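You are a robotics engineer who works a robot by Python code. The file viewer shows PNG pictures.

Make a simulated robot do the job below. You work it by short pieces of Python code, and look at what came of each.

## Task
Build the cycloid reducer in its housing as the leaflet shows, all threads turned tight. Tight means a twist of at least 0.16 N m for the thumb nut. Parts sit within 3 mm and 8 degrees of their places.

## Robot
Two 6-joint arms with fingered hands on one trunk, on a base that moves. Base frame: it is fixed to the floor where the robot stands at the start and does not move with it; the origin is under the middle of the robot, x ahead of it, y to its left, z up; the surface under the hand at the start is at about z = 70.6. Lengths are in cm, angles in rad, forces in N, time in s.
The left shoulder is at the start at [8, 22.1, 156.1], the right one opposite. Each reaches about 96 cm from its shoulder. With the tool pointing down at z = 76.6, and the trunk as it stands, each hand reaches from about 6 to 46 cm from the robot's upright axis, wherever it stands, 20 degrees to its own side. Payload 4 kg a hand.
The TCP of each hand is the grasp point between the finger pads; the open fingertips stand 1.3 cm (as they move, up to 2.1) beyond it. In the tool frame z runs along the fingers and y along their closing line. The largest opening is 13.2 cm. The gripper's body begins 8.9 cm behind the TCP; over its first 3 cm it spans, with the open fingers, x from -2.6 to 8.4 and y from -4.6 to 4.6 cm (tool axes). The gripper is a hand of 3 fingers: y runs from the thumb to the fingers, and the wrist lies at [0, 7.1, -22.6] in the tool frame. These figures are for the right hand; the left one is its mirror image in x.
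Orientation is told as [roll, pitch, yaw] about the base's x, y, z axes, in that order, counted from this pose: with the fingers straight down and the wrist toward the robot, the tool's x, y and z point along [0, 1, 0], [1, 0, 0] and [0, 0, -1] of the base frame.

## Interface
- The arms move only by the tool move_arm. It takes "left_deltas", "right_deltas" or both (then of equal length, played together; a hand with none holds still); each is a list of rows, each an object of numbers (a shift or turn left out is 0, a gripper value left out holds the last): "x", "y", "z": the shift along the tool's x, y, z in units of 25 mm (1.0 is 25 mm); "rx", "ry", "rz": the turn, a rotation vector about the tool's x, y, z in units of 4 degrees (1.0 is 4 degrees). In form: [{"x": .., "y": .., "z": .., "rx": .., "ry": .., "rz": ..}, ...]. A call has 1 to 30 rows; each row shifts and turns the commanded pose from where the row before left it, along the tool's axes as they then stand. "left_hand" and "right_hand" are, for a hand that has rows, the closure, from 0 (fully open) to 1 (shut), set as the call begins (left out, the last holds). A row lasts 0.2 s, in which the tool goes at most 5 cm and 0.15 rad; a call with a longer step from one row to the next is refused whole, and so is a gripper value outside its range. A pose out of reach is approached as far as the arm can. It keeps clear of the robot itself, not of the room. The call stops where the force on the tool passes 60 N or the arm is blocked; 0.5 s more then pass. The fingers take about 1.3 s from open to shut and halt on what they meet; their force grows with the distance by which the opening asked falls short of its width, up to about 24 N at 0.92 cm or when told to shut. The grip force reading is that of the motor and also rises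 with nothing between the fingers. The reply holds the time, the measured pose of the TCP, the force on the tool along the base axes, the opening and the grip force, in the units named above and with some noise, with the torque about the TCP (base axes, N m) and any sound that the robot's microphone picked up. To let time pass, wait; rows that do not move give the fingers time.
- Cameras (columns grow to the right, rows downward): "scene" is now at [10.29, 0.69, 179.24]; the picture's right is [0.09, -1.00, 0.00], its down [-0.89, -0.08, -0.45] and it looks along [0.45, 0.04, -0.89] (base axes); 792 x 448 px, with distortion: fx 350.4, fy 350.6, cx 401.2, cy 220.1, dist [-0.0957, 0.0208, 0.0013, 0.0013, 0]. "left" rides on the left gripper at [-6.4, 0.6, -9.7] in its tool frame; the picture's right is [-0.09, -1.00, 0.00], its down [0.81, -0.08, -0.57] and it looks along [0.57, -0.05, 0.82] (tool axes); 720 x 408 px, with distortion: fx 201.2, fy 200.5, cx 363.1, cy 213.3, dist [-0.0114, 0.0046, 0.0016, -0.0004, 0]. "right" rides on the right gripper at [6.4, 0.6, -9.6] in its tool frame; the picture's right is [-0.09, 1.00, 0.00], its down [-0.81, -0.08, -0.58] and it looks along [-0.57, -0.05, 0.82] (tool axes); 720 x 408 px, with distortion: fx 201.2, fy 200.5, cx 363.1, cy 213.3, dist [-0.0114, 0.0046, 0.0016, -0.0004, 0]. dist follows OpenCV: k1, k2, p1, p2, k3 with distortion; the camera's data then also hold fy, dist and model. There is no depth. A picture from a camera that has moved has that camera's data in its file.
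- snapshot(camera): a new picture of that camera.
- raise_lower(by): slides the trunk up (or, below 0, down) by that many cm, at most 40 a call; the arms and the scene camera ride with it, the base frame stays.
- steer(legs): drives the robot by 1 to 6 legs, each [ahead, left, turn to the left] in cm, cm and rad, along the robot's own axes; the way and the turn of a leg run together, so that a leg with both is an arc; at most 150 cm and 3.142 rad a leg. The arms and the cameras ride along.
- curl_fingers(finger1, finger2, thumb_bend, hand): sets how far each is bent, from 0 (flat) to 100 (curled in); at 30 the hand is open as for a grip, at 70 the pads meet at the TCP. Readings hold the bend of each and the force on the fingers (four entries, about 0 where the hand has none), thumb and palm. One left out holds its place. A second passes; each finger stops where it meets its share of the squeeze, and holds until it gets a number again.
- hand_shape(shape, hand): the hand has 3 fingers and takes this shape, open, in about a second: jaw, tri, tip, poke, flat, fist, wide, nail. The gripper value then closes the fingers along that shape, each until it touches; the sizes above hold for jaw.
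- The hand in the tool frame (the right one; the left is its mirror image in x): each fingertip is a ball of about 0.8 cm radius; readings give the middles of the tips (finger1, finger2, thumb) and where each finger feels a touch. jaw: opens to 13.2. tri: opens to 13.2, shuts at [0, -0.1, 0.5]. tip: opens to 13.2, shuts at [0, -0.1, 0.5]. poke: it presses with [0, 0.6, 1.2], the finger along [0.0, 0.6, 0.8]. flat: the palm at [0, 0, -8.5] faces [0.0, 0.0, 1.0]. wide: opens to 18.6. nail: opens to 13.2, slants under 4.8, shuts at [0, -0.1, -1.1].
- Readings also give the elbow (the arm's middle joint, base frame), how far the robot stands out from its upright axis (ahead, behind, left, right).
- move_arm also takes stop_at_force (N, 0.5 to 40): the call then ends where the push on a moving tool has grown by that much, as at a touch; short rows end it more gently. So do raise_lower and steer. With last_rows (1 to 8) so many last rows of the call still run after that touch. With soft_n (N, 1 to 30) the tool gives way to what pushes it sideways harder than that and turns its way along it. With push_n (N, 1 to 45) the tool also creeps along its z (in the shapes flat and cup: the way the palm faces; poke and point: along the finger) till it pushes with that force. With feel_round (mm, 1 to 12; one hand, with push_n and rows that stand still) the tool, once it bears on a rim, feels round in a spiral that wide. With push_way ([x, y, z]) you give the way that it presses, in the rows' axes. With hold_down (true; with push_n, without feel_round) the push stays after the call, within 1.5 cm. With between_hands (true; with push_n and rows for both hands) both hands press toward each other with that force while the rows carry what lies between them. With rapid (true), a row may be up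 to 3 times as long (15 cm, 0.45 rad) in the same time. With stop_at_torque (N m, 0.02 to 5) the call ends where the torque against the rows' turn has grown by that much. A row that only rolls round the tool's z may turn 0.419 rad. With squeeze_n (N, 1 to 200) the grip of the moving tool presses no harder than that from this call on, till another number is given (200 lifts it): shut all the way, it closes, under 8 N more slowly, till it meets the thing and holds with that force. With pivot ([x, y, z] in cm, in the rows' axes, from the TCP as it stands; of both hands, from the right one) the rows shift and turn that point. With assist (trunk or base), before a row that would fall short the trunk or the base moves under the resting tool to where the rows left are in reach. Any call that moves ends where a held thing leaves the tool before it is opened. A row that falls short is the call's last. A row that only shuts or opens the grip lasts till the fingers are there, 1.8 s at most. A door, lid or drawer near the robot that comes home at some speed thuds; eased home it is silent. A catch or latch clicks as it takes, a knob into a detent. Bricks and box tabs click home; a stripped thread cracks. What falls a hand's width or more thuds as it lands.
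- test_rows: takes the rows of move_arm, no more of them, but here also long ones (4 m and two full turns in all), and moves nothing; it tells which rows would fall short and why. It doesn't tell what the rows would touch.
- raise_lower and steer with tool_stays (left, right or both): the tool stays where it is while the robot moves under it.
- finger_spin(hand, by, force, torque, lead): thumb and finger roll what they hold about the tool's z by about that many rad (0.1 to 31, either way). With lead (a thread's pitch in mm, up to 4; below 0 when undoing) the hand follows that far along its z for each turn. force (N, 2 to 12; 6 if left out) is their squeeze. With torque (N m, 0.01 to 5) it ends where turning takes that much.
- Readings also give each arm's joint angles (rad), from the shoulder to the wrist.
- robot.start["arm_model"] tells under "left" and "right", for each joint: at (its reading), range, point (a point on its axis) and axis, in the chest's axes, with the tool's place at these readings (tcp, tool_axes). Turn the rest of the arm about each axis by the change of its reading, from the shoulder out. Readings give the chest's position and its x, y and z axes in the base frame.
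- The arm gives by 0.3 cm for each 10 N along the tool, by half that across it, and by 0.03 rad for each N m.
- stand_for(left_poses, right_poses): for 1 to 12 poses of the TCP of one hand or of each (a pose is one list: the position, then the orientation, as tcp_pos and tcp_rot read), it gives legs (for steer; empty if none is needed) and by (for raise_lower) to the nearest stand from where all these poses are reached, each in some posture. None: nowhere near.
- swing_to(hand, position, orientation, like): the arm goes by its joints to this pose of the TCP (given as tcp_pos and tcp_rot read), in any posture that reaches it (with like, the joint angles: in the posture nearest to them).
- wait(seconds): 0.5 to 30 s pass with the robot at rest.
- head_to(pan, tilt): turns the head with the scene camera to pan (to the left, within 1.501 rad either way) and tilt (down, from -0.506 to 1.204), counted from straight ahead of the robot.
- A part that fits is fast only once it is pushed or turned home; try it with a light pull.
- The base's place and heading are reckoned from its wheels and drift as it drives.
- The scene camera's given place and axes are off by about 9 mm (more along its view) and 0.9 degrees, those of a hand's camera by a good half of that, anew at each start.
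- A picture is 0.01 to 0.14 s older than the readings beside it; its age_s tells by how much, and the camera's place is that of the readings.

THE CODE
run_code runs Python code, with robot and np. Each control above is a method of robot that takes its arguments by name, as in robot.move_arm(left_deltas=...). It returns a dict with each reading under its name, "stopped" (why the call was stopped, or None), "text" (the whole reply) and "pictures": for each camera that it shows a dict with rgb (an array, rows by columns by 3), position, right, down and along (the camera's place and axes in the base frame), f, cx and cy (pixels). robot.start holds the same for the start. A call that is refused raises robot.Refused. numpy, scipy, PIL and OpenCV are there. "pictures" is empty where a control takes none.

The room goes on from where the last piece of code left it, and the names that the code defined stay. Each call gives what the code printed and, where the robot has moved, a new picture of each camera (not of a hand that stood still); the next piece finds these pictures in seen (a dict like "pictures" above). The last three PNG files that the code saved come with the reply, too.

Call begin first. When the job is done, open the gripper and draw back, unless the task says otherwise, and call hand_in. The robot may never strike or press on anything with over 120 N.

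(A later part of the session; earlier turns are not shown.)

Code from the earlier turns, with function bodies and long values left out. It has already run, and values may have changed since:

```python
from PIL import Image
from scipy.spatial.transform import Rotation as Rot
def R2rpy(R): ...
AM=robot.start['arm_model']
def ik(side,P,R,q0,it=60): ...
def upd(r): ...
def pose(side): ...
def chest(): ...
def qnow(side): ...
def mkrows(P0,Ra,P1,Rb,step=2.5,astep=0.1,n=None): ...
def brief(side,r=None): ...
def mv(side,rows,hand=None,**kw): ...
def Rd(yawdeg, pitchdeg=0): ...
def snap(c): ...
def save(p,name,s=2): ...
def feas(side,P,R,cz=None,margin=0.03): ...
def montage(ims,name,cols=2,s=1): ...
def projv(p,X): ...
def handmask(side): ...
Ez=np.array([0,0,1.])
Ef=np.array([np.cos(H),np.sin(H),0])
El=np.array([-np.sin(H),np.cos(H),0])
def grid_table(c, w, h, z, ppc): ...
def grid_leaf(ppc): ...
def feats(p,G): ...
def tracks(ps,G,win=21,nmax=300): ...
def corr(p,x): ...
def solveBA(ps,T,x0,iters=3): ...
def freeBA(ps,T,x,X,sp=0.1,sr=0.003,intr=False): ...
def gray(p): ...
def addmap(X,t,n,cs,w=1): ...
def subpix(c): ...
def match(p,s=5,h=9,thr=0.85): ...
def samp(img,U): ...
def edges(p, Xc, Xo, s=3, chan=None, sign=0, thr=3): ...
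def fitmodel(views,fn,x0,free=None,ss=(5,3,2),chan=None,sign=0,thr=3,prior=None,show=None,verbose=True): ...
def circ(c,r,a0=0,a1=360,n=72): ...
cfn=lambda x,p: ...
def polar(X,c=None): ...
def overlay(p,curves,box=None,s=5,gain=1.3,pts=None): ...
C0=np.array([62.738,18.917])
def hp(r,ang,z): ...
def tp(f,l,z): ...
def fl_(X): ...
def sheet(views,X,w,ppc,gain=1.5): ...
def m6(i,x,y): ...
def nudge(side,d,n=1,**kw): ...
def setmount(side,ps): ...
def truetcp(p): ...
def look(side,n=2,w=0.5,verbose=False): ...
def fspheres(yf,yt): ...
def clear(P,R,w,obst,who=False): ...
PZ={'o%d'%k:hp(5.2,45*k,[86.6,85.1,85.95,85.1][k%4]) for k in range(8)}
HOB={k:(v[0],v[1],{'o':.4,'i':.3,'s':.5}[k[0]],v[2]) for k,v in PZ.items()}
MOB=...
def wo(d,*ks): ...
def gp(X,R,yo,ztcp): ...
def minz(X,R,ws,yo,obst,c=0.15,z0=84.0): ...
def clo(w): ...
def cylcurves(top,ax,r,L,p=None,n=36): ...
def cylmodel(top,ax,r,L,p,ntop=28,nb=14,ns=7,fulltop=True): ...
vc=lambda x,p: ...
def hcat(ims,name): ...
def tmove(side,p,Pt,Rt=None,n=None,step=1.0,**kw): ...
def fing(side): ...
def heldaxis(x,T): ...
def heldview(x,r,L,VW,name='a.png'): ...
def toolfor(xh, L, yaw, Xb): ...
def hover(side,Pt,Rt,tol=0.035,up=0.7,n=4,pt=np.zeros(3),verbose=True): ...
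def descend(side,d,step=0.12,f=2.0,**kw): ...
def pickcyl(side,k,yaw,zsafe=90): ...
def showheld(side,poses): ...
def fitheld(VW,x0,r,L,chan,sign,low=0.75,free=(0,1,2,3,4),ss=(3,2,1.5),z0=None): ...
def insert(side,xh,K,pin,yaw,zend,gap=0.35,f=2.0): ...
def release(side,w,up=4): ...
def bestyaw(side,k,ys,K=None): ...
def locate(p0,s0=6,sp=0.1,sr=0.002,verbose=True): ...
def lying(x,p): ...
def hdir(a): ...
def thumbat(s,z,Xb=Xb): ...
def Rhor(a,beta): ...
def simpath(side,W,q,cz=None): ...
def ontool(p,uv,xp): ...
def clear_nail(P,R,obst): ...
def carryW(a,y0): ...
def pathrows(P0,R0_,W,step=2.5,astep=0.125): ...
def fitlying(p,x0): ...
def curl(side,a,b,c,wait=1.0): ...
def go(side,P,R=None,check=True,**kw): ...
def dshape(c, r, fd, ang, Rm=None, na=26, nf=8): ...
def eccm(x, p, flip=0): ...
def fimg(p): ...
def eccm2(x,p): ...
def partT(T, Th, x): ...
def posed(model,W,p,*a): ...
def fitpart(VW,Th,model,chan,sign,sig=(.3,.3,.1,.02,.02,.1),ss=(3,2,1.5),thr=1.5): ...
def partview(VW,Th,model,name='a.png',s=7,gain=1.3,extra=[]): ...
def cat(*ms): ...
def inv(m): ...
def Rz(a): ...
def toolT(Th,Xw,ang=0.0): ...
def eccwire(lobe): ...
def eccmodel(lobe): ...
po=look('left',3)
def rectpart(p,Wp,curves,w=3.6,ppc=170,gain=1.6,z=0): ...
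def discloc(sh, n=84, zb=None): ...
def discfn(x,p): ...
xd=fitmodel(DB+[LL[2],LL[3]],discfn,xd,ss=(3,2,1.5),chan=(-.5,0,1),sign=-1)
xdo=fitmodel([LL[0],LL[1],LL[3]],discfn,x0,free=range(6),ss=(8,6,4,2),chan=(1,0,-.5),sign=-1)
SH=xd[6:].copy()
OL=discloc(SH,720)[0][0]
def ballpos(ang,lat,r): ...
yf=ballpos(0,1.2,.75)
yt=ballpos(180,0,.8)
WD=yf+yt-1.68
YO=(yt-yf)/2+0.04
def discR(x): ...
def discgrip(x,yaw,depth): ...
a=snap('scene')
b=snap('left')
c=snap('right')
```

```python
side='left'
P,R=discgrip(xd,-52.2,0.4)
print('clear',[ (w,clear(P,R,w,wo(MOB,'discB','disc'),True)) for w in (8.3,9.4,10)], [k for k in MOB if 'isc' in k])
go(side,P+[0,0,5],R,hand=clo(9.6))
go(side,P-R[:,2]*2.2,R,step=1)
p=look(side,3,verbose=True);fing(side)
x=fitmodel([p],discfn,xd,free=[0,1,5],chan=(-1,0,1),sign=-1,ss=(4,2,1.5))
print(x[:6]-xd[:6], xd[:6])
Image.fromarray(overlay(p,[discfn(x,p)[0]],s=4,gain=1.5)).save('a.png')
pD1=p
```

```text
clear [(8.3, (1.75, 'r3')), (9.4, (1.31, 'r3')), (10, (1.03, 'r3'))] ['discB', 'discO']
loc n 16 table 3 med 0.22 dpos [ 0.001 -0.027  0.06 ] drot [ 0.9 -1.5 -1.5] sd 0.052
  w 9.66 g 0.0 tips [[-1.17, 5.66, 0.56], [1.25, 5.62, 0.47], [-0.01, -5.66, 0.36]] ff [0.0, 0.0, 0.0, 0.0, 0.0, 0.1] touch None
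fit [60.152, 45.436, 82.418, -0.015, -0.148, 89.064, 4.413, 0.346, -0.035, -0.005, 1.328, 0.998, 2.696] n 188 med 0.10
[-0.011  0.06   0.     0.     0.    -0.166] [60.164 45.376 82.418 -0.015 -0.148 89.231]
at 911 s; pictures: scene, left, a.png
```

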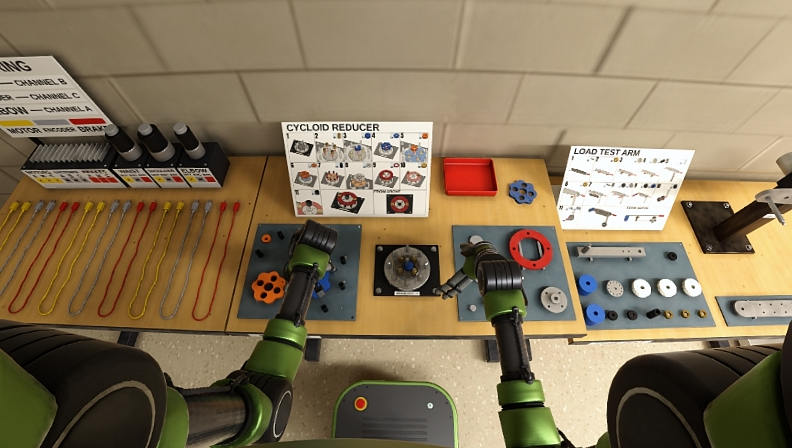

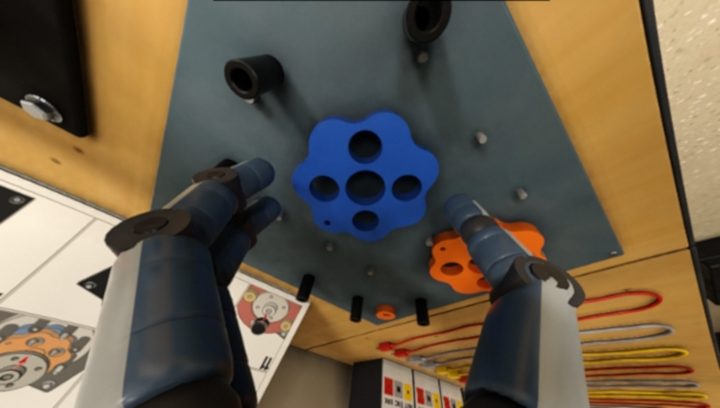

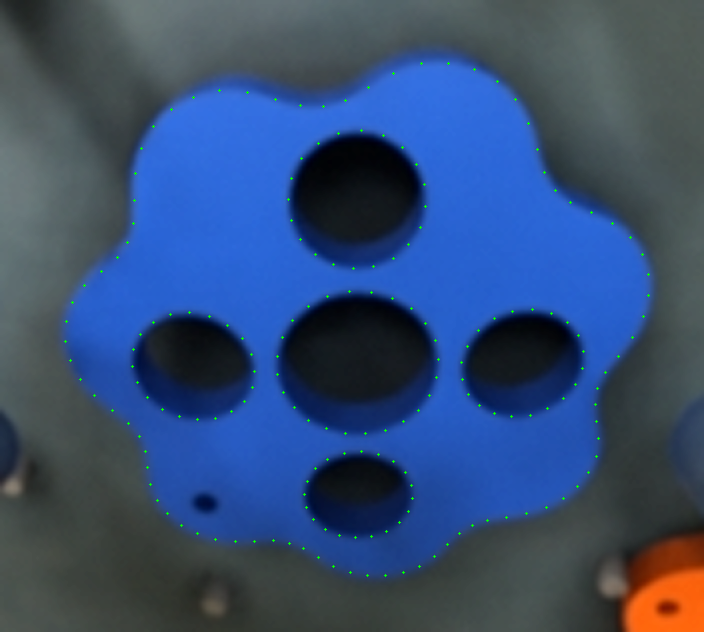

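```python
xd=x.copy()
P,R=discgrip(xd,-52.3,0.42)
Pc,Rc_=p['true']
mv(side,mkrows(Pc,Rc_,P-R[:,2]*1.0,R,n=3)+mkrows(P-R[:,2]*1.0,R,P,R,n=7),stop_at_force=3);brief(side)
p=look(side,3,verbose=True);fing(side)
x=fitmodel([p],discfn,xd,free=[0,1,5],chan=(-1,0,1),sign=-1,ss=(4,2,1.5))
T=p['true'];print('disc in tool',T[1].T@(x[:3]-T[0]),'tool err',T[0]-P, Rot.from_matrix(T[1]@R.T).as_rotvec())
Image.fromarray(overlay(p,[discfn(x,p)[0]],box=(230,110,500,310),s=4,gain=1.5)).save('a.png')
```

```text
left t 913.0 pos [60.57, 45.22, 82.43] rot [0.113, -0.098, -1.017] F [-0.2, 0.1, 1.9] T [0.09, 0.11, -0.02] w 9.66 g 0.0 stop None
loc n 8 table 3 med 0.32 dpos [-0.134 -0.007 -0.069] drot [ 1.   1.2 -0.6] sd 0.051
  w 9.65 g 0.0 tips [[-1.17, 5.66, 0.56], [1.25, 5.62, 0.47], [-0.01, -5.66, 0.36]] ff [0.0, 0.0, 0.0, 0.0, 2.5, 0.1] touch [None, None, [-0.45, -6.44, 1.3]]
fit [60.15, 45.395, 82.418, -0.015, -0.148, 89.131, 4.413, 0.346, -0.035, -0.005, 1.328, 0.998, 2.696] n 188 med 0.08
disc in tool [-0.112 -0.181  0.091] tool err [ 0.122 -0.044  0.08 ] [-0.003  0.002 -0.002]
at 914 s; pictures: scene, left, a.png
```

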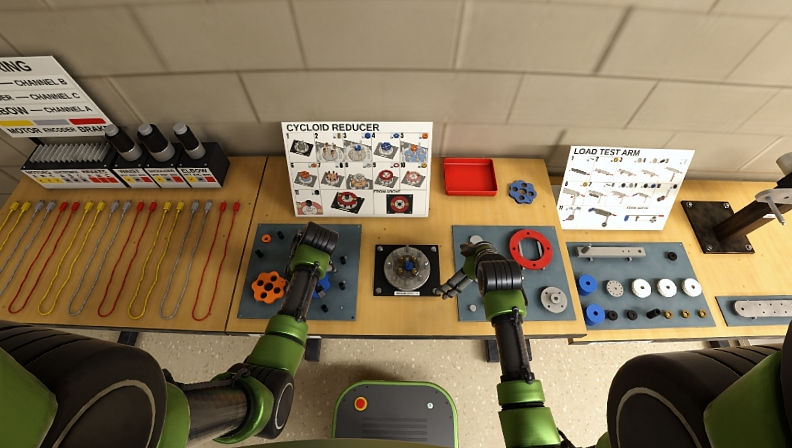

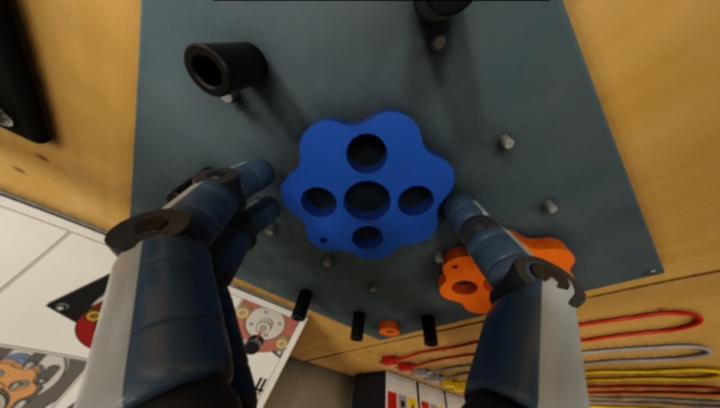

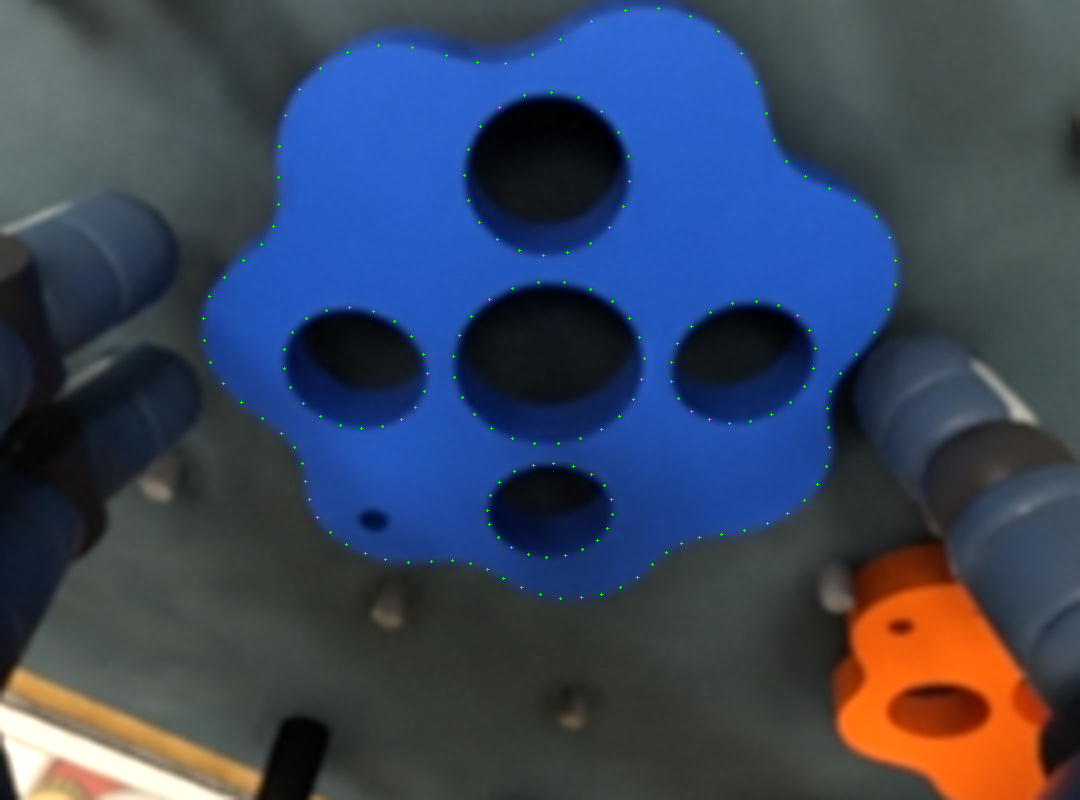

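```python
mv(side,[{}],hand=clo(6.5),squeeze_n=9);upd(robot.wait(seconds=1.0));brief(side);fing(side)
nudge(side,[0,0,1.2],n=4);brief(side);fing(side)
p=look(side,3,verbose=True);fing(side)
def discmodel(q): return cat(*discloc(SH))
T=p['true'];Wd=(xd[:3]+[0,0,1.2],discR(xd)@Rz(xd[5]));Th=(T[1].T@(Wd[0]-T[0]),T[1].T@Wd[1])
print(Th[0])
SD=(.5,.5,.5,.1,.1,.2)
Th=fitpart([(p,T)],Th,discmodel,(-1,0,1),-1,sig=SD,ss=(6,3,2,1.5));print(Th[0],Th[1][:,2])
partview([(p,T)],Th,discmodel,s=4,gain=1.5)
```

```text
left t 915.6 pos [60.56, 45.27, 82.47] rot [0.113, -0.097, -1.017] F [-0.3, 0.6, 1.9] T [0.07, 0.06, 0.02] w 7.89 g 9.1 stop None
  w 7.89 g 9.1 tips [[-1.3, 4.68, 0.52], [1.18, 4.75, 0.42], [0.03, -4.94, 0.4]] ff [4.4, 4.0, 0.0, 0.0, 10.1, 0.0] touch [[-0.81, 4.34, 0.49], [0.77, 4.21, 0.54], [-0.08, -4.52, 0.47]]
left t 916.8 pos [60.33, 45.37, 83.62] rot [0.114, -0.096, -1.017] F [0.8, -0.1, 0.5] T [0.0, 0.01, 0.02] w 7.89 g 9.3 stop None
  w 7.89 g 9.3 tips [[-1.3, 4.68, 0.52], [1.18, 4.75, 0.42], [0.03, -4.94, 0.4]] ff [4.8, 4.2, 0.0, 0.1, 9.0, 0.0] touch [[-0.89, 4.35, 0.59], [0.83, 4.11, 0.48], [0.03, -4.26, 0.4]]
loc n 12 table 3 med 0.20 dpos [-0.044 -0.014  0.002] drot [ 0.4 -0.5 -1.1] sd 0.050
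  w 7.89 g 9.6 tips [[-1.3, 4.68, 0.52], [1.18, 4.75, 0.42], [0.03, -4.94, 0.4]] ff [4.8, 4.2, 0.0, 0.1, 9.1, 0.0] touch [[-0.81, 4.29, 0.51], [0.77, 4.18, 0.46], [0.01, -4.27, 0.38]]
[-0.084 -0.144  0.01 ]
fit [0.011, -0.008, -0.041, 0.006, -0.0, 0.001] n 185 med 0.08
[-0.071 -0.149  0.051] [ 0.     0.009 -1.   ]
at 917 s; pictures: scene, left, a.png
```

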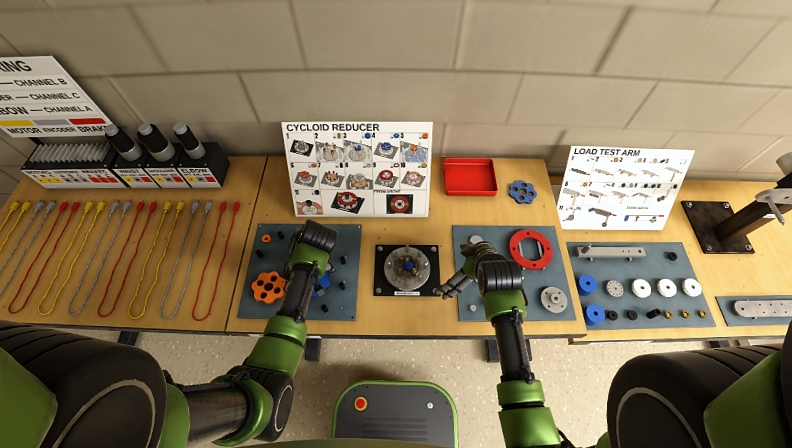

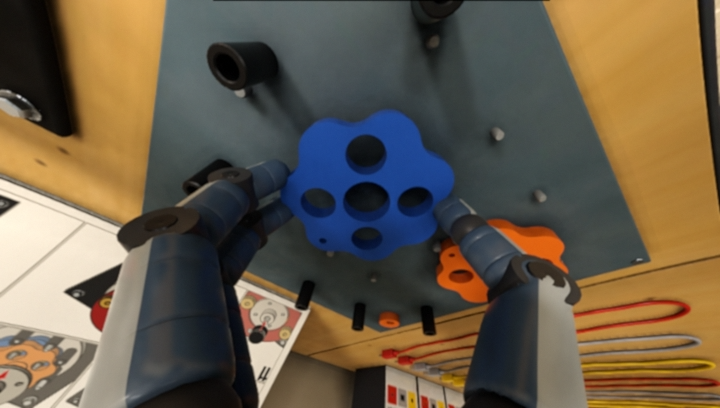

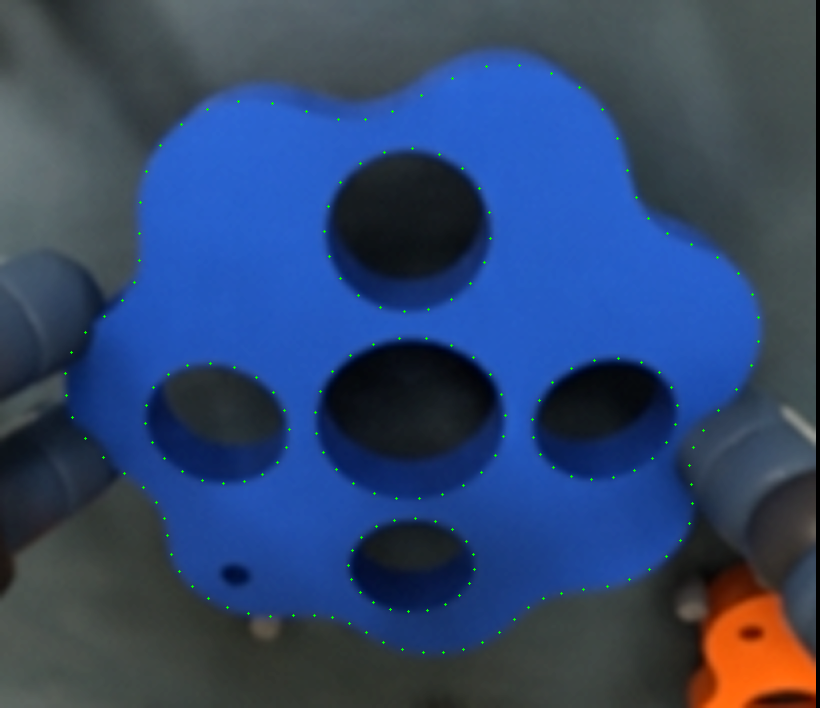

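```python
nudge(side,[0,0,4],n=5)
Pt,Rt=toolT(Th,hp(.35,0,90.3),180.85);print(Pt,R2rpy(Rt))
P0,R0=pose(side)
go(side,np.r_[P0[:2],90.3],Rt,astep=0.08,step=1.5);fing(side)
go(side,Pt,Rt,step=1.5);fing(side)
p=look(side,3,verbose=True);po=look('right',3,verbose=True);T=p['true']
Th1=fitpart([(p,T)],Th,discmodel,(-1,0,1),-1,sig=SD,ss=(3,2,1.5));print(Th1[0],Th1[1][:,2])
partview([(p,T),(po,T)],Th1,discmodel,s=4,gain=1.5)
```

```text
[62.794 18.71  90.352] [ 0.    -0.009  0.588]
Traceback (most recent call last):
  File "code120", line 4, in <module>
    go(side,np.r_[P0[:2],90.3],Rt,astep=0.08,step=1.5);fing(side)
    ~~^^^^^^^^^^^^^^^^^^^^^^^^^^^^^^^^^^^^^^^^^^^^^^^^
  File "code92", line 6, in go
    if not ok: raise RuntimeError('path not ok %s %s'%(P,q))
               ^^^^^^^^^^^^^^^^^^^^^^^^^^^^^^^^^^^^^^^^^^^^^
RuntimeError: path not ok [60.37 45.36 90.3 ] [-0.074  0.008  0.     1.598 -0.364 -2.007 -0.532]
at 919 s; pictures: scene, left
```

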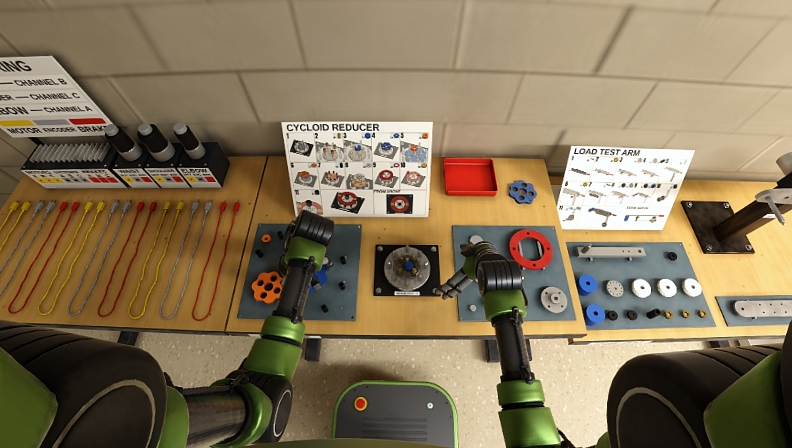

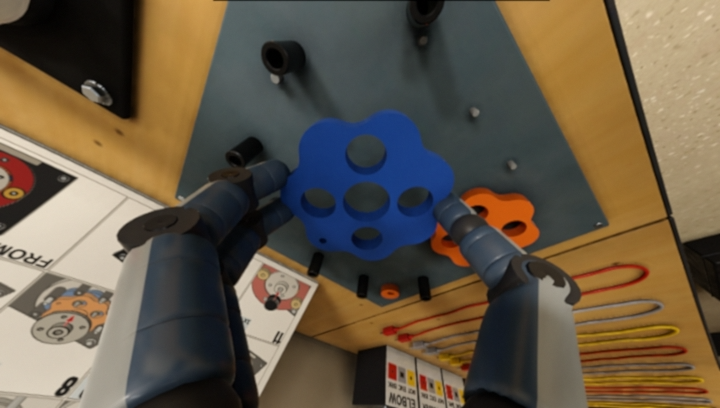

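```python
P0,R0=pose(side);Tl=Rot.from_rotvec([0,-0.17,0]).as_matrix()
Pm=np.r_[P0[:2]+[2,0],88.0]
W=[(P0,R0),(Pm,Tl@Rd(-6)),(Pm,Tl@Rt),(Pm+[0,-4,2.3],Rot.from_rotvec([0,-0.1,0]).as_matrix()@Rt),(Pt+[0,8,0],Rt),(Pt,Rt)]
q=simpath(side,W,qnow(side))
```

```text
-> [-2.954 26.28 ] 88.0 err 0.0000 q6min -1.14 q4min 1.78 [-0.025 -0.298  0.     1.778 -0.598 -0.847 -1.733]
 -> [-2.954 26.28 ] 88.0 err 0.0338 q6min -2.01 q4min 1.52 [ 0.136  0.047  0.     1.524  0.378 -1.988  0.598]
 -> [-2.562 22.299] 90.3 err 0.0713 q6min -2.01 q4min 1.53 [ 0.039  0.088  0.     1.538  0.445 -2.007  0.754]
 -> [-0.707  7.761] 90.35209975246481 err 0.0606 q6min -2.01 q4min 1.31 [-0.273  0.254  0.     1.31   0.593 -1.94   1.071]
 -> [ 0.076 -0.201] 90.35209975246481 err 0.0000 q6min -1.93 q4min 1.16 [-0.42   0.361  0.     1.157  0.627 -1.818  1.17 ]
at 919 s; pictures: none, as the robot has not moved
```

```python
import types
used={}
for nm,f in list(globals().items()):
    if isinstance(f,types.FunctionType) and f.__globals__ is globals():
        def names(co):
            s=set(co.co_names)
            for c in co.co_consts:
                if isinstance(c,types.CodeType): s|=names(c)
            return s
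        for n_ in names(f.__code__):
            if n_ in globals() and not isinstance(globals()[n_],(types.FunctionType,types.ModuleType,type)): used.setdefault(n_,[]).append(nm)
print({k:v[:3] for k,v in used.items()})
```

```text
{'R0': ['rpy2R', 'R2rpy'], 'T': ['R2rpy', 'Rc', 'ray'], 'AM': ['fk', 'ik', 'feas'], 'r_': ['ik', 'feas', 'solveBA'], 'ST': ['upd', 'pose', 'chest'], 'robot': ['mv', 'snap', 'swing'], 'H': ['Rd'], 'ey': ['lview', 'lv', 'rect'], 'LC': ['lview', 'lv', 'rect'], 'ex': ['lview', 'lv', 'rect'], 'nrm': ['lv'], 'El': ['grid_table', 'hp', 'polar'], 'Ef': ['grid_table', 'addmap', 'hp'], 'sift': ['tracks'], 'x': ['solveBA', 'locate', 'fitmodel'], 'Ez': ['addmap', 'vc', 'toolfor'], 'MAP': ['addmap', 'match'], 'XC': ['locate'], 'PHI': ['hp'], 'C0': ['hp', 'tp', 'fl_'], 'xo': ['polar'], 'LL': ['m6'], 'MT': ['setmount', 'truetcp'], 'OB': ['pickcyl', 'bestyaw'], 'KIND': ['pickcyl', 'bestyaw'], 'MOB': ['pickcyl', 'bestyaw'], 'OTH': ['showheld', 'insert'], 'PZ': ['insert'], 'HOB': ['insert'], 'Rp': ['thumbat'], 'th': ['thumbat'], 'pip': ['clear_nail'], 'tj2': ['clear_nail'], 'tj': ['clear_nail'], 'dip': ['clear_nail'], 'Xb': ['carryW'], 'OL': ['ballpos'], 'YO': ['discgrip'], 'SH': ['discmodel']}
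at 919 s; pictures: none, as the robot has not moved
```

```python
R0=np.array([[0,1,0],[1,0,0],[0,0,-1.]])
def rpy2R(rpy): return Rot.from_euler('xyz',rpy).as_matrix()@np.array([[0,1,0],[1,0,0],[0,0,-1.]])
def R2rpy(R): return Rot.from_matrix(R@np.array([[0,1,0],[1,0,0],[0,0,-1.]]).T).as_euler('xyz')
Pa,Ra=pose(side);print(Pa,R2rpy(Ra),R2rpy(Rt))
Pm=np.r_[Pa[:2]+[2,0],88.0]
W=[(Pa,Ra),(Pm,Tl@Rd(-6)),(Pm,Tl@Rt),(Pm+[0,-4,2.3],Rot.from_rotvec([0,-0.1,0]).as_matrix()@Rt),(Pt+[0,8,0],Rt),(Pt,Rt)]
q=simpath(side,W,qnow(side))
```

```text
[60.37 45.36 87.64] [ 0.113 -0.101 -1.019] [ 0.    -0.009  0.588]
 -> [-2.954 26.28 ] 88.0 err 0.1139 q6min -2.01 q4min 1.49 [ 0.007  0.083  0.     1.488 -0.097 -2.007 -0.126]
 -> [-2.954 26.28 ] 88.0 err 0.1185 q6min -2.01 q4min 1.49 [ 0.136  0.047  0.     1.524  0.378 -1.988  0.598]
 -> [-2.562 22.299] 90.3 err 0.0713 q6min -2.01 q4min 1.53 [ 0.039  0.088  0.     1.538  0.445 -2.007  0.754]
 -> [-0.707  7.761] 90.35209975246481 err 0.0606 q6min -2.01 q4min 1.31 [-0.273  0.254  0.     1.31   0.593 -1.94   1.071]
 -> [ 0.076 -0.201] 90.35209975246481 err 0.0000 q6min -1.93 q4min 1.16 [-0.42   0.361  0.     1.157  0.627 -1.818  1.17 ]
at 919 s; pictures: none, as the robot has not moved
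```

```python
def q6at(side,P,R,cz,q0):
    c,A=chest();c=np.r_[c[:2],cz];q,e=ik(side,A.T@(np.array(P,float)-c),A.T@R,q0,40);return q,e
for cz in (152.2,156,158.5):
  for f in (-5,0,5):
    for z in (86,88):
      out=[]
      for pit in (-10,0,10,20):
        ms=[q6at(side,tp(f,26,z),Rd(y,pit),cz,qnow(side)) for y in (-30,-10,10,30)]
        out.append('%d: %.2f%s'%(pit,min(q[5] for q,e in ms),'!' if max(e for q,e in ms)>1e-3 else ' '))
      print(cz,f,z,out)
```

```text
152.2 -5 86 ['-10: -2.01!', '0: -2.01!', '10: -2.01!', '20: -1.88 ']
152.2 -5 88 ['-10: -2.01!', '0: -2.01!', '10: -2.01!', '20: -1.94 ']
152.2 0 86 ['-10: -2.01!', '0: -2.01!', '10: -2.01!', '20: -1.87 ']
152.2 0 88 ['-10: -2.01!', '0: -2.01!', '10: -2.01!', '20: -1.93 ']
152.2 5 86 ['-10: -2.00!', '0: -2.01!', '10: -1.95 ', '20: -1.83 ']
152.2 5 88 ['-10: -2.01!', '0: -2.01!', '10: -2.01!', '20: -1.89 ']
156 -5 86 ['-10: -2.01!', '0: -2.01!', '10: -1.93 ', '20: -1.77 ']
156 -5 88 ['-10: -2.01!', '0: -2.01!', '10: -1.99 ', '20: -1.83 ']
156 0 86 ['-10: -1.95 ', '0: -1.97 ', '10: -1.89 ', '20: -1.75 ']
156 0 88 ['-10: -2.01!', '0: -2.01!', '10: -1.95 ', '20: -1.81 ']
156 5 86 ['-10: -2.01!', '0: -1.82 ', '10: -1.81 ', '20: -1.71 ']
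156 5 88 ['-10: -1.93!', '0: -1.93 ', '10: -1.89 ', '20: -1.78 ']
158.5 -5 86 ['-10: -1.99 ', '0: -1.95 ', '10: -1.84 ', '20: -1.69 ']
158.5 -5 88 ['-10: -2.01!', '0: -2.01!', '10: -1.91 ', '20: -1.75 ']
158.5 0 86 ['-10: -1.79!', '0: -1.86 ', '10: -1.80 ', '20: -1.67 ']
158.5 0 88 ['-10: -1.90 ', '0: -1.95 ', '10: -1.87 ', '20: -1.74 ']
158.5 5 86 ['-10: -2.01!', '0: -1.66!', '10: -1.71 ', '20: -1.62 ']
158.5 5 88 ['-10: -2.01!', '0: -1.78 ', '10: -1.79 ', '20: -1.69 ']
at 919 s; pictures: none, as the robot has not moved
```

```python
Pm=tp(0,26,88.5)
W=[(Pa,Ra),(Pm,Rd(-45,21)),(Pm,Rd(0,22)),(Pm,Rd(39,20)),(tp(0,18,90.35),Rd(39,10)),(Pt+[0,8,0],Rt),(Pt,Rt)]
q=simpath(side,W,qnow(side))
ok=True
rows=pathrows(Pa,Ra,W[1:5],step=1.5,astep=0.08);print(len(rows))
print(robot.test_rows(left_deltas=rows[:30])['text'][:400])
```

```text
-> [-0. 26.] 88.5 err 0.0000 q6min -1.89 q4min 1.59 [-0.102 -0.009  0.     1.59  -0.462 -1.778 -0.644]
 -> [-0. 26.] 88.5 err 0.0000 q6min -1.91 q4min 1.57 [ 0.03   0.025  0.     1.572 -0.009 -1.913 -0.031]
 -> [-0. 26.] 88.5 err 0.0000 q6min -1.92 q4min 1.56 [ 0.145  0.019  0.     1.565  0.396 -1.851  0.518]
 -> [ 0. 18.] 90.35 err 0.0000 q6min -1.96 q4min 1.51 [-0.056  0.116  0.     1.506  0.477 -1.96   0.806]
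 -> [-0.707  7.761] 90.35209975246481 err 0.0000 q6min -1.96 q4min 1.31 [-0.273  0.254  0.     1.31   0.593 -1.94   1.071]
 -> [ 0.076 -0.201] 90.35209975246481 err 0.0000 q6min -1.93 q4min 1.16 [-0.42   0.361  0.     1.157  0.627 -1.818  1.17 ]
29
every row is in reach
left fingertips at the last pose, as now bent (base frame): [[69.2, 38.3, 90.6], [67.9, 40.3, 90.3], [60.6, 34.0, 89.2]]
at 919 s; pictures: scene
```

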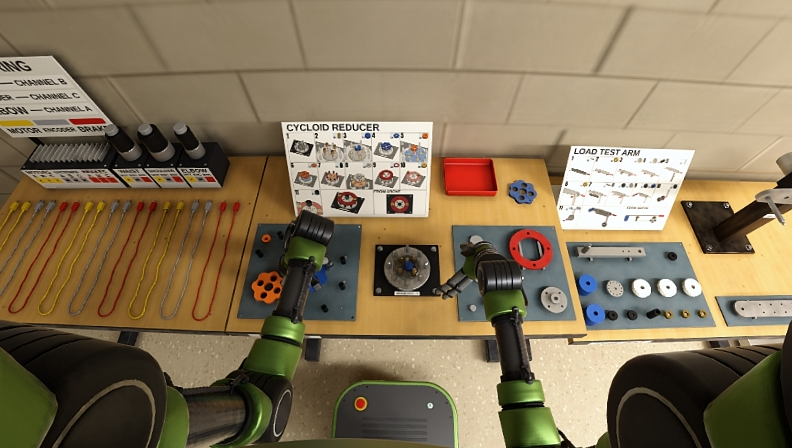

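```python
r=mv(side,rows);brief(side);fing(side)
go(side,Pt+[0,8,0],Rt,step=1.5,astep=0.06)
go(side,Pt,Rt,step=1.2);fing(side)
p=look(side,3,verbose=True);po=look('right',3,verbose=True);T=p['true']
Th1=fitpart([(p,T)],Th,discmodel,(-1,0,1),-1,sig=SD,ss=(3,2,1.5));print(Th1[0],Th1[1][:,2])
partview([(p,T),(po,T)],Th1,discmodel,s=4,gain=1.5)
```

```text
left t 925.2 pos [64.53, 36.94, 90.33] rot [-0.105, -0.144, 0.59] F [-0.1, -1.1, -0.4] T [0.03, 0.01, -0.02] w 7.87 g 8.5 stop None
  w 7.87 g 8.5 tips [[-1.3, 4.68, 0.52], [1.18, 4.75, 0.42], [0.03, -4.94, 0.4]] ff [4.8, 4.4, 0.0, 0.0, 9.0, 0.0] touch [[-0.75, 4.29, 0.51], [0.82, 4.34, 0.44], [-0.04, -4.26, 0.32]]
  w 7.87 g 9.3 tips [[-1.3, 4.68, 0.52], [1.18, 4.75, 0.42], [0.03, -4.94, 0.4]] ff [5.0, 4.5, 0.0, 0.0, 8.9, 0.0] touch [[-0.76, 4.26, 0.51], [0.81, 4.39, 0.48], [0.03, -4.26, 0.4]]
loc n 13 table 5 med 0.28 dpos [-0.192 -0.095 -0.058] drot [-0.   1.3 -1.7] sd 0.044
loc n 124 table 17 med 0.13 dpos [ 0.017  0.302 -0.045] drot [-0.2  3.1  1.4] sd 0.035
fit [-0.023, 0.011, 0.055, 0.004, 0.002, -0.002] n 168 med 0.18
[-0.093 -0.136 -0.004] [ 0.005  0.009 -1.   ]
at 930 s; pictures: scene, left, a.png
```

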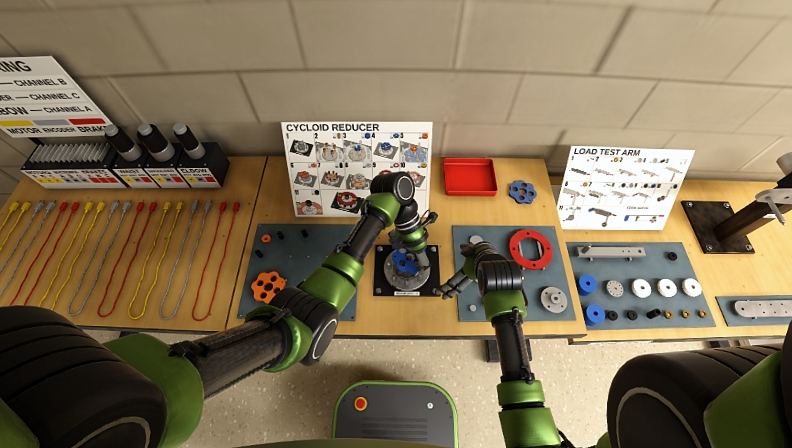

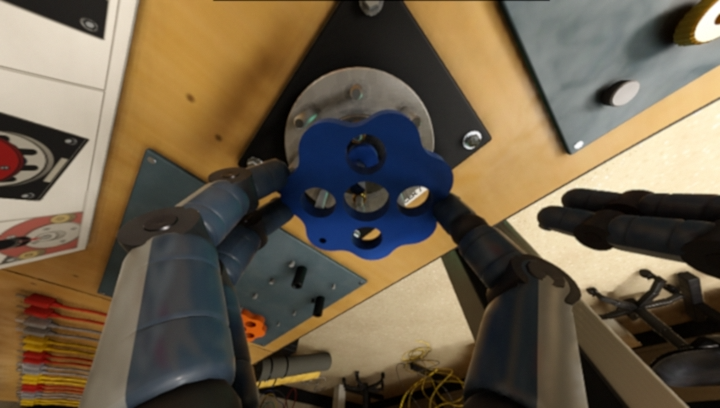

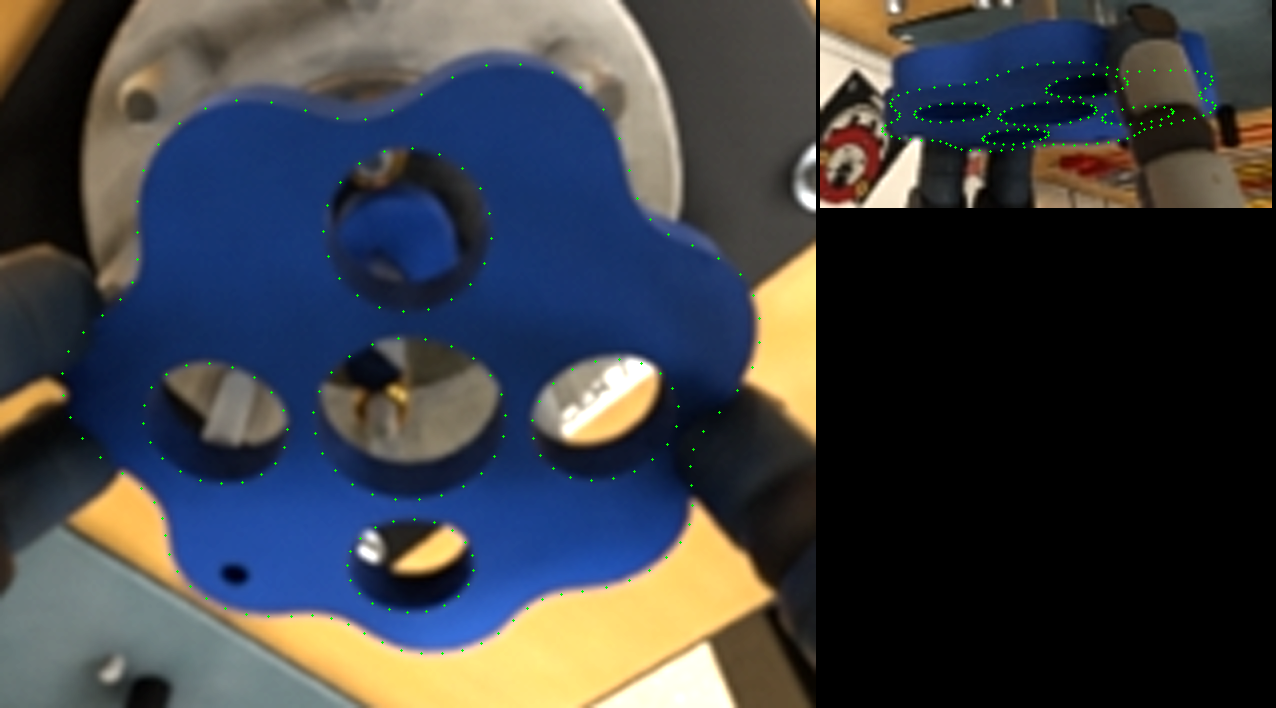

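```python
def ddiff(Wp,Xw,ang):
    d=Wp[0]-Xw;a=Rot.from_matrix(Wp[1]@Rz(ang).T).as_rotvec();return 'df %.3f dl %.3f z %.3f tilt %.1f %.1f mrad turn %.2f deg'%(d@Ef,d@El,Wp[0][2],a[0]*1e3,a[1]*1e3,np.degrees(a[2]))
Th=(Th[0]*.6+Th1[0]*.4,Th[1])
Pt,Rt=toolT(Th,hp(.35,0,89.6),180.85)
p=hover(side,Pt,Rt,tol=0.06,n=2)
r=descend(side,2.0,step=0.25,f=2)
p=look(side,3,verbose=True);po=look('right',4,verbose=True);T=p['true']
print('own',ddiff(partT(T,Th,np.zeros(6)),hp(.35,0,0),180.85))
Tho=fitpart([(po,T)],Th,discmodel,(-1,0,1),0,sig=(.3,.3,.03,.003,.003,.003),ss=(2,1.5));print('obs',ddiff(partT(T,Tho,np.zeros(6)),hp(.35,0,0),180.85))
pins=[circ(PZ[k],.4,n=16)[0] for k in PZ if k!='s']
Image.fromarray(overlay(po,[posed(discmodel,partT(T,Th,np.zeros(6)),po)[0]]+pins,s=8,gain=1.6)).save('b.png')
Image.fromarray(overlay(p,[posed(discmodel,partT(T,Th,np.zeros(6)),p)[0]]+pins,s=5,gain=1.8)).save('a.png')
```

```text
hover err [ 0.073 -0.112  0.081] [ 1.  -3.3 -2.7] n 12
 hover err [-0.024  0.038  0.056] [1.7 4.3 6.7] n 12
left t 936.2 pos [63.04, 18.64, 87.65] rot [-0.003, -0.014, 0.584] F [-0.4, 0.8, -0.1] T [0.02, 0.02, 0.02] w 7.87 g 9.2 stop None
loc n 8 table 5 med 0.32 dpos [-0.102 -0.195 -0.049] drot [-2.1 -0.2  0.2] sd 0.036
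loc n 120 table 17 med 0.13 dpos [ 0.015  0.304 -0.047] drot [-0.1  3.2  1.4] sd 0.035
own df -0.016 dl 0.026 z 87.552 tilt -2.3 -5.0 mrad turn -0.39 deg
fit [-0.01, -0.023, 0.014, 0.001, -0.001, 0.001] n 168 med 0.18
obs df -0.008 dl 0.050 z 87.567 tilt -3.2 -4.4 mrad turn -0.30 deg
at 937 s; pictures: scene, left, b.png, a.png
```

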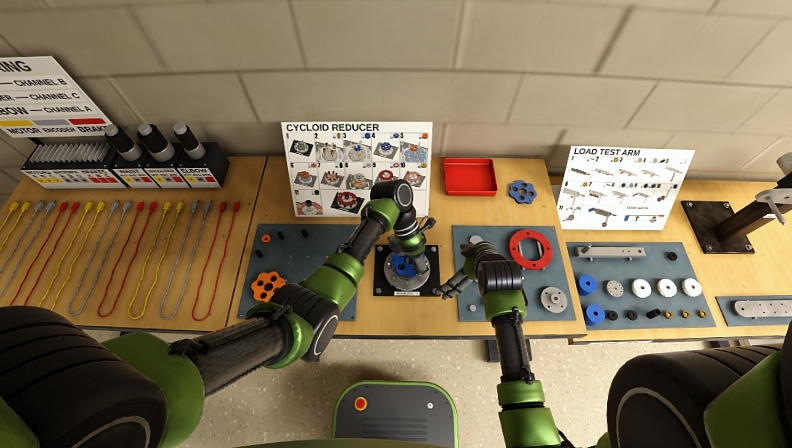

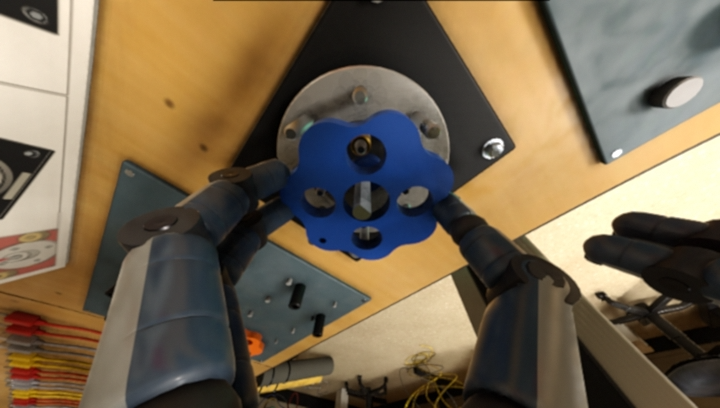

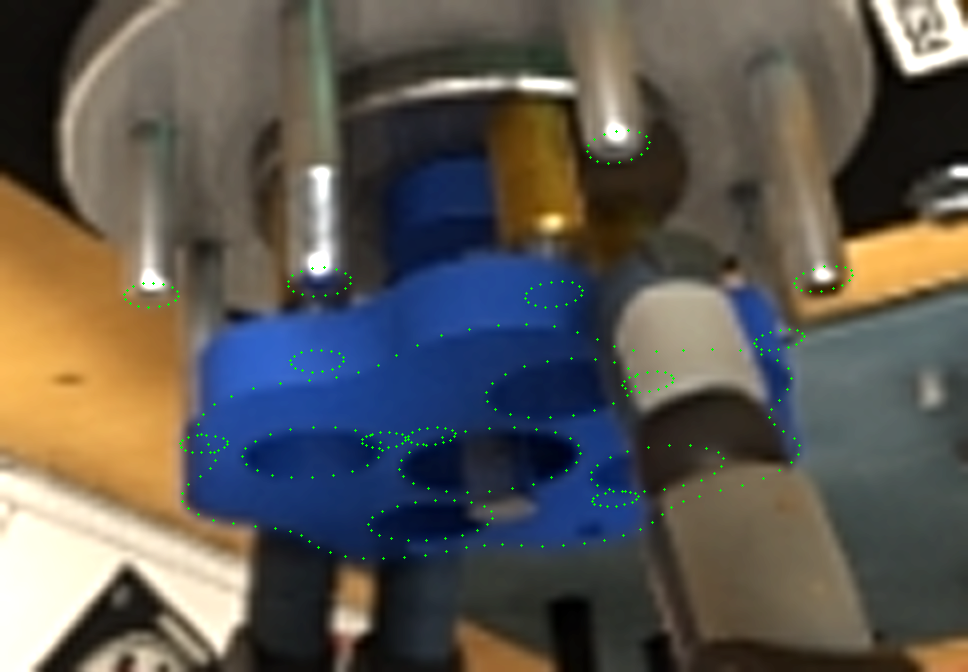

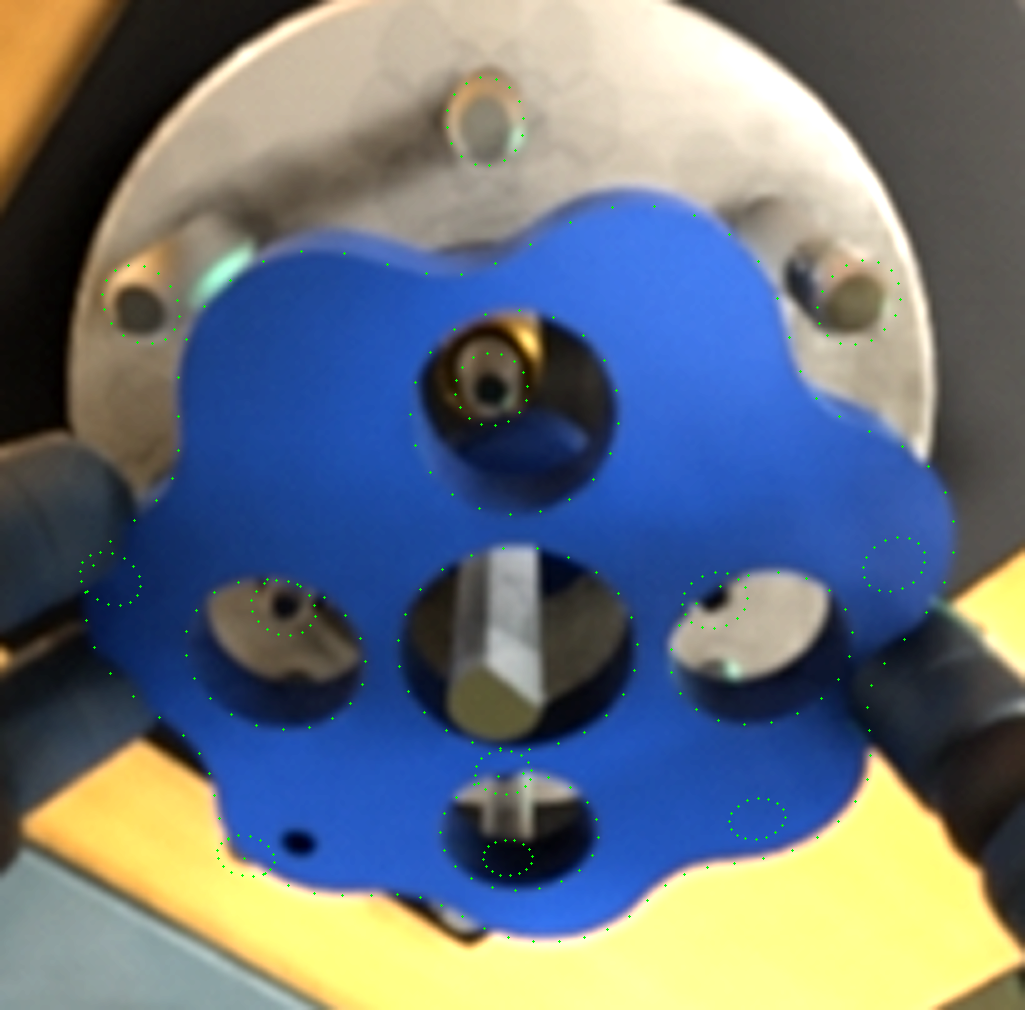

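```python
r=descend(side,1.6,step=0.1,f=2);fing(side)
p=look(side,3,verbose=True);po=look('right',4,verbose=True);T=p['true']
print('own',ddiff(partT(T,Th,np.zeros(6)),hp(.35,0,0),180.85))
Tho=fitpart([(po,T)],Th,discmodel,(-1,0,1),0,sig=(.3,.3,.03,.003,.003,.003),ss=(2,1.5));print('obs',ddiff(partT(T,Tho,np.zeros(6)),hp(.35,0,0),180.85))
Image.fromarray(overlay(po,[posed(discmodel,partT(T,Th,np.zeros(6)),po)[0]]+pins,s=8,gain=1.6)).save('b.png')
Image.fromarray(overlay(p,[posed(discmodel,partT(T,Th,np.zeros(6)),p)[0]]+pins,s=5,gain=1.8)).save('a.png')
```

```text
left t 941.0 pos [63.19, 18.85, 86.22] rot [-0.003, -0.013, 0.584] F [0.7, 0.5, -0.7] T [0.01, 0.03, 0.0] w 7.87 g 8.9 stop stopped in row 16 (left hand): the force on the tool changed by as much as was asked; the commanded pose now lies on the row's line, as far along as the tool got
  w 7.87 g 8.9 tips [[-1.3, 4.68, 0.52], [1.18, 4.75, 0.42], [0.03, -4.94, 0.4]] ff [5.0, 4.6, 0.0, 0.0, 9.2, 0.1] touch [[-0.84, 4.28, 0.54], [0.75, 4.28, 0.53], [0.01, -4.37, 0.35]]
loc n 7 table 5 med 0.38 dpos [-0.174  0.051 -0.114] drot [-0.6  1.6 -0.4] sd 0.040
loc n 117 table 17 med 0.13 dpos [ 0.019  0.302 -0.039] drot [-0.2  3.5  1.4] sd 0.035
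own df 0.132 dl 0.007 z 86.237 tilt -2.4 -4.7 mrad turn -0.27 deg
fit [0.046, 0.044, 0.093, 0.001, -0.006, 0.001] n 154 med 0.20
obs df 0.090 dl -0.041 z 86.330 tilt -3.5 1.5 mrad turn -0.22 deg
at 942 s; pictures: scene, left, b.png, a.png
```

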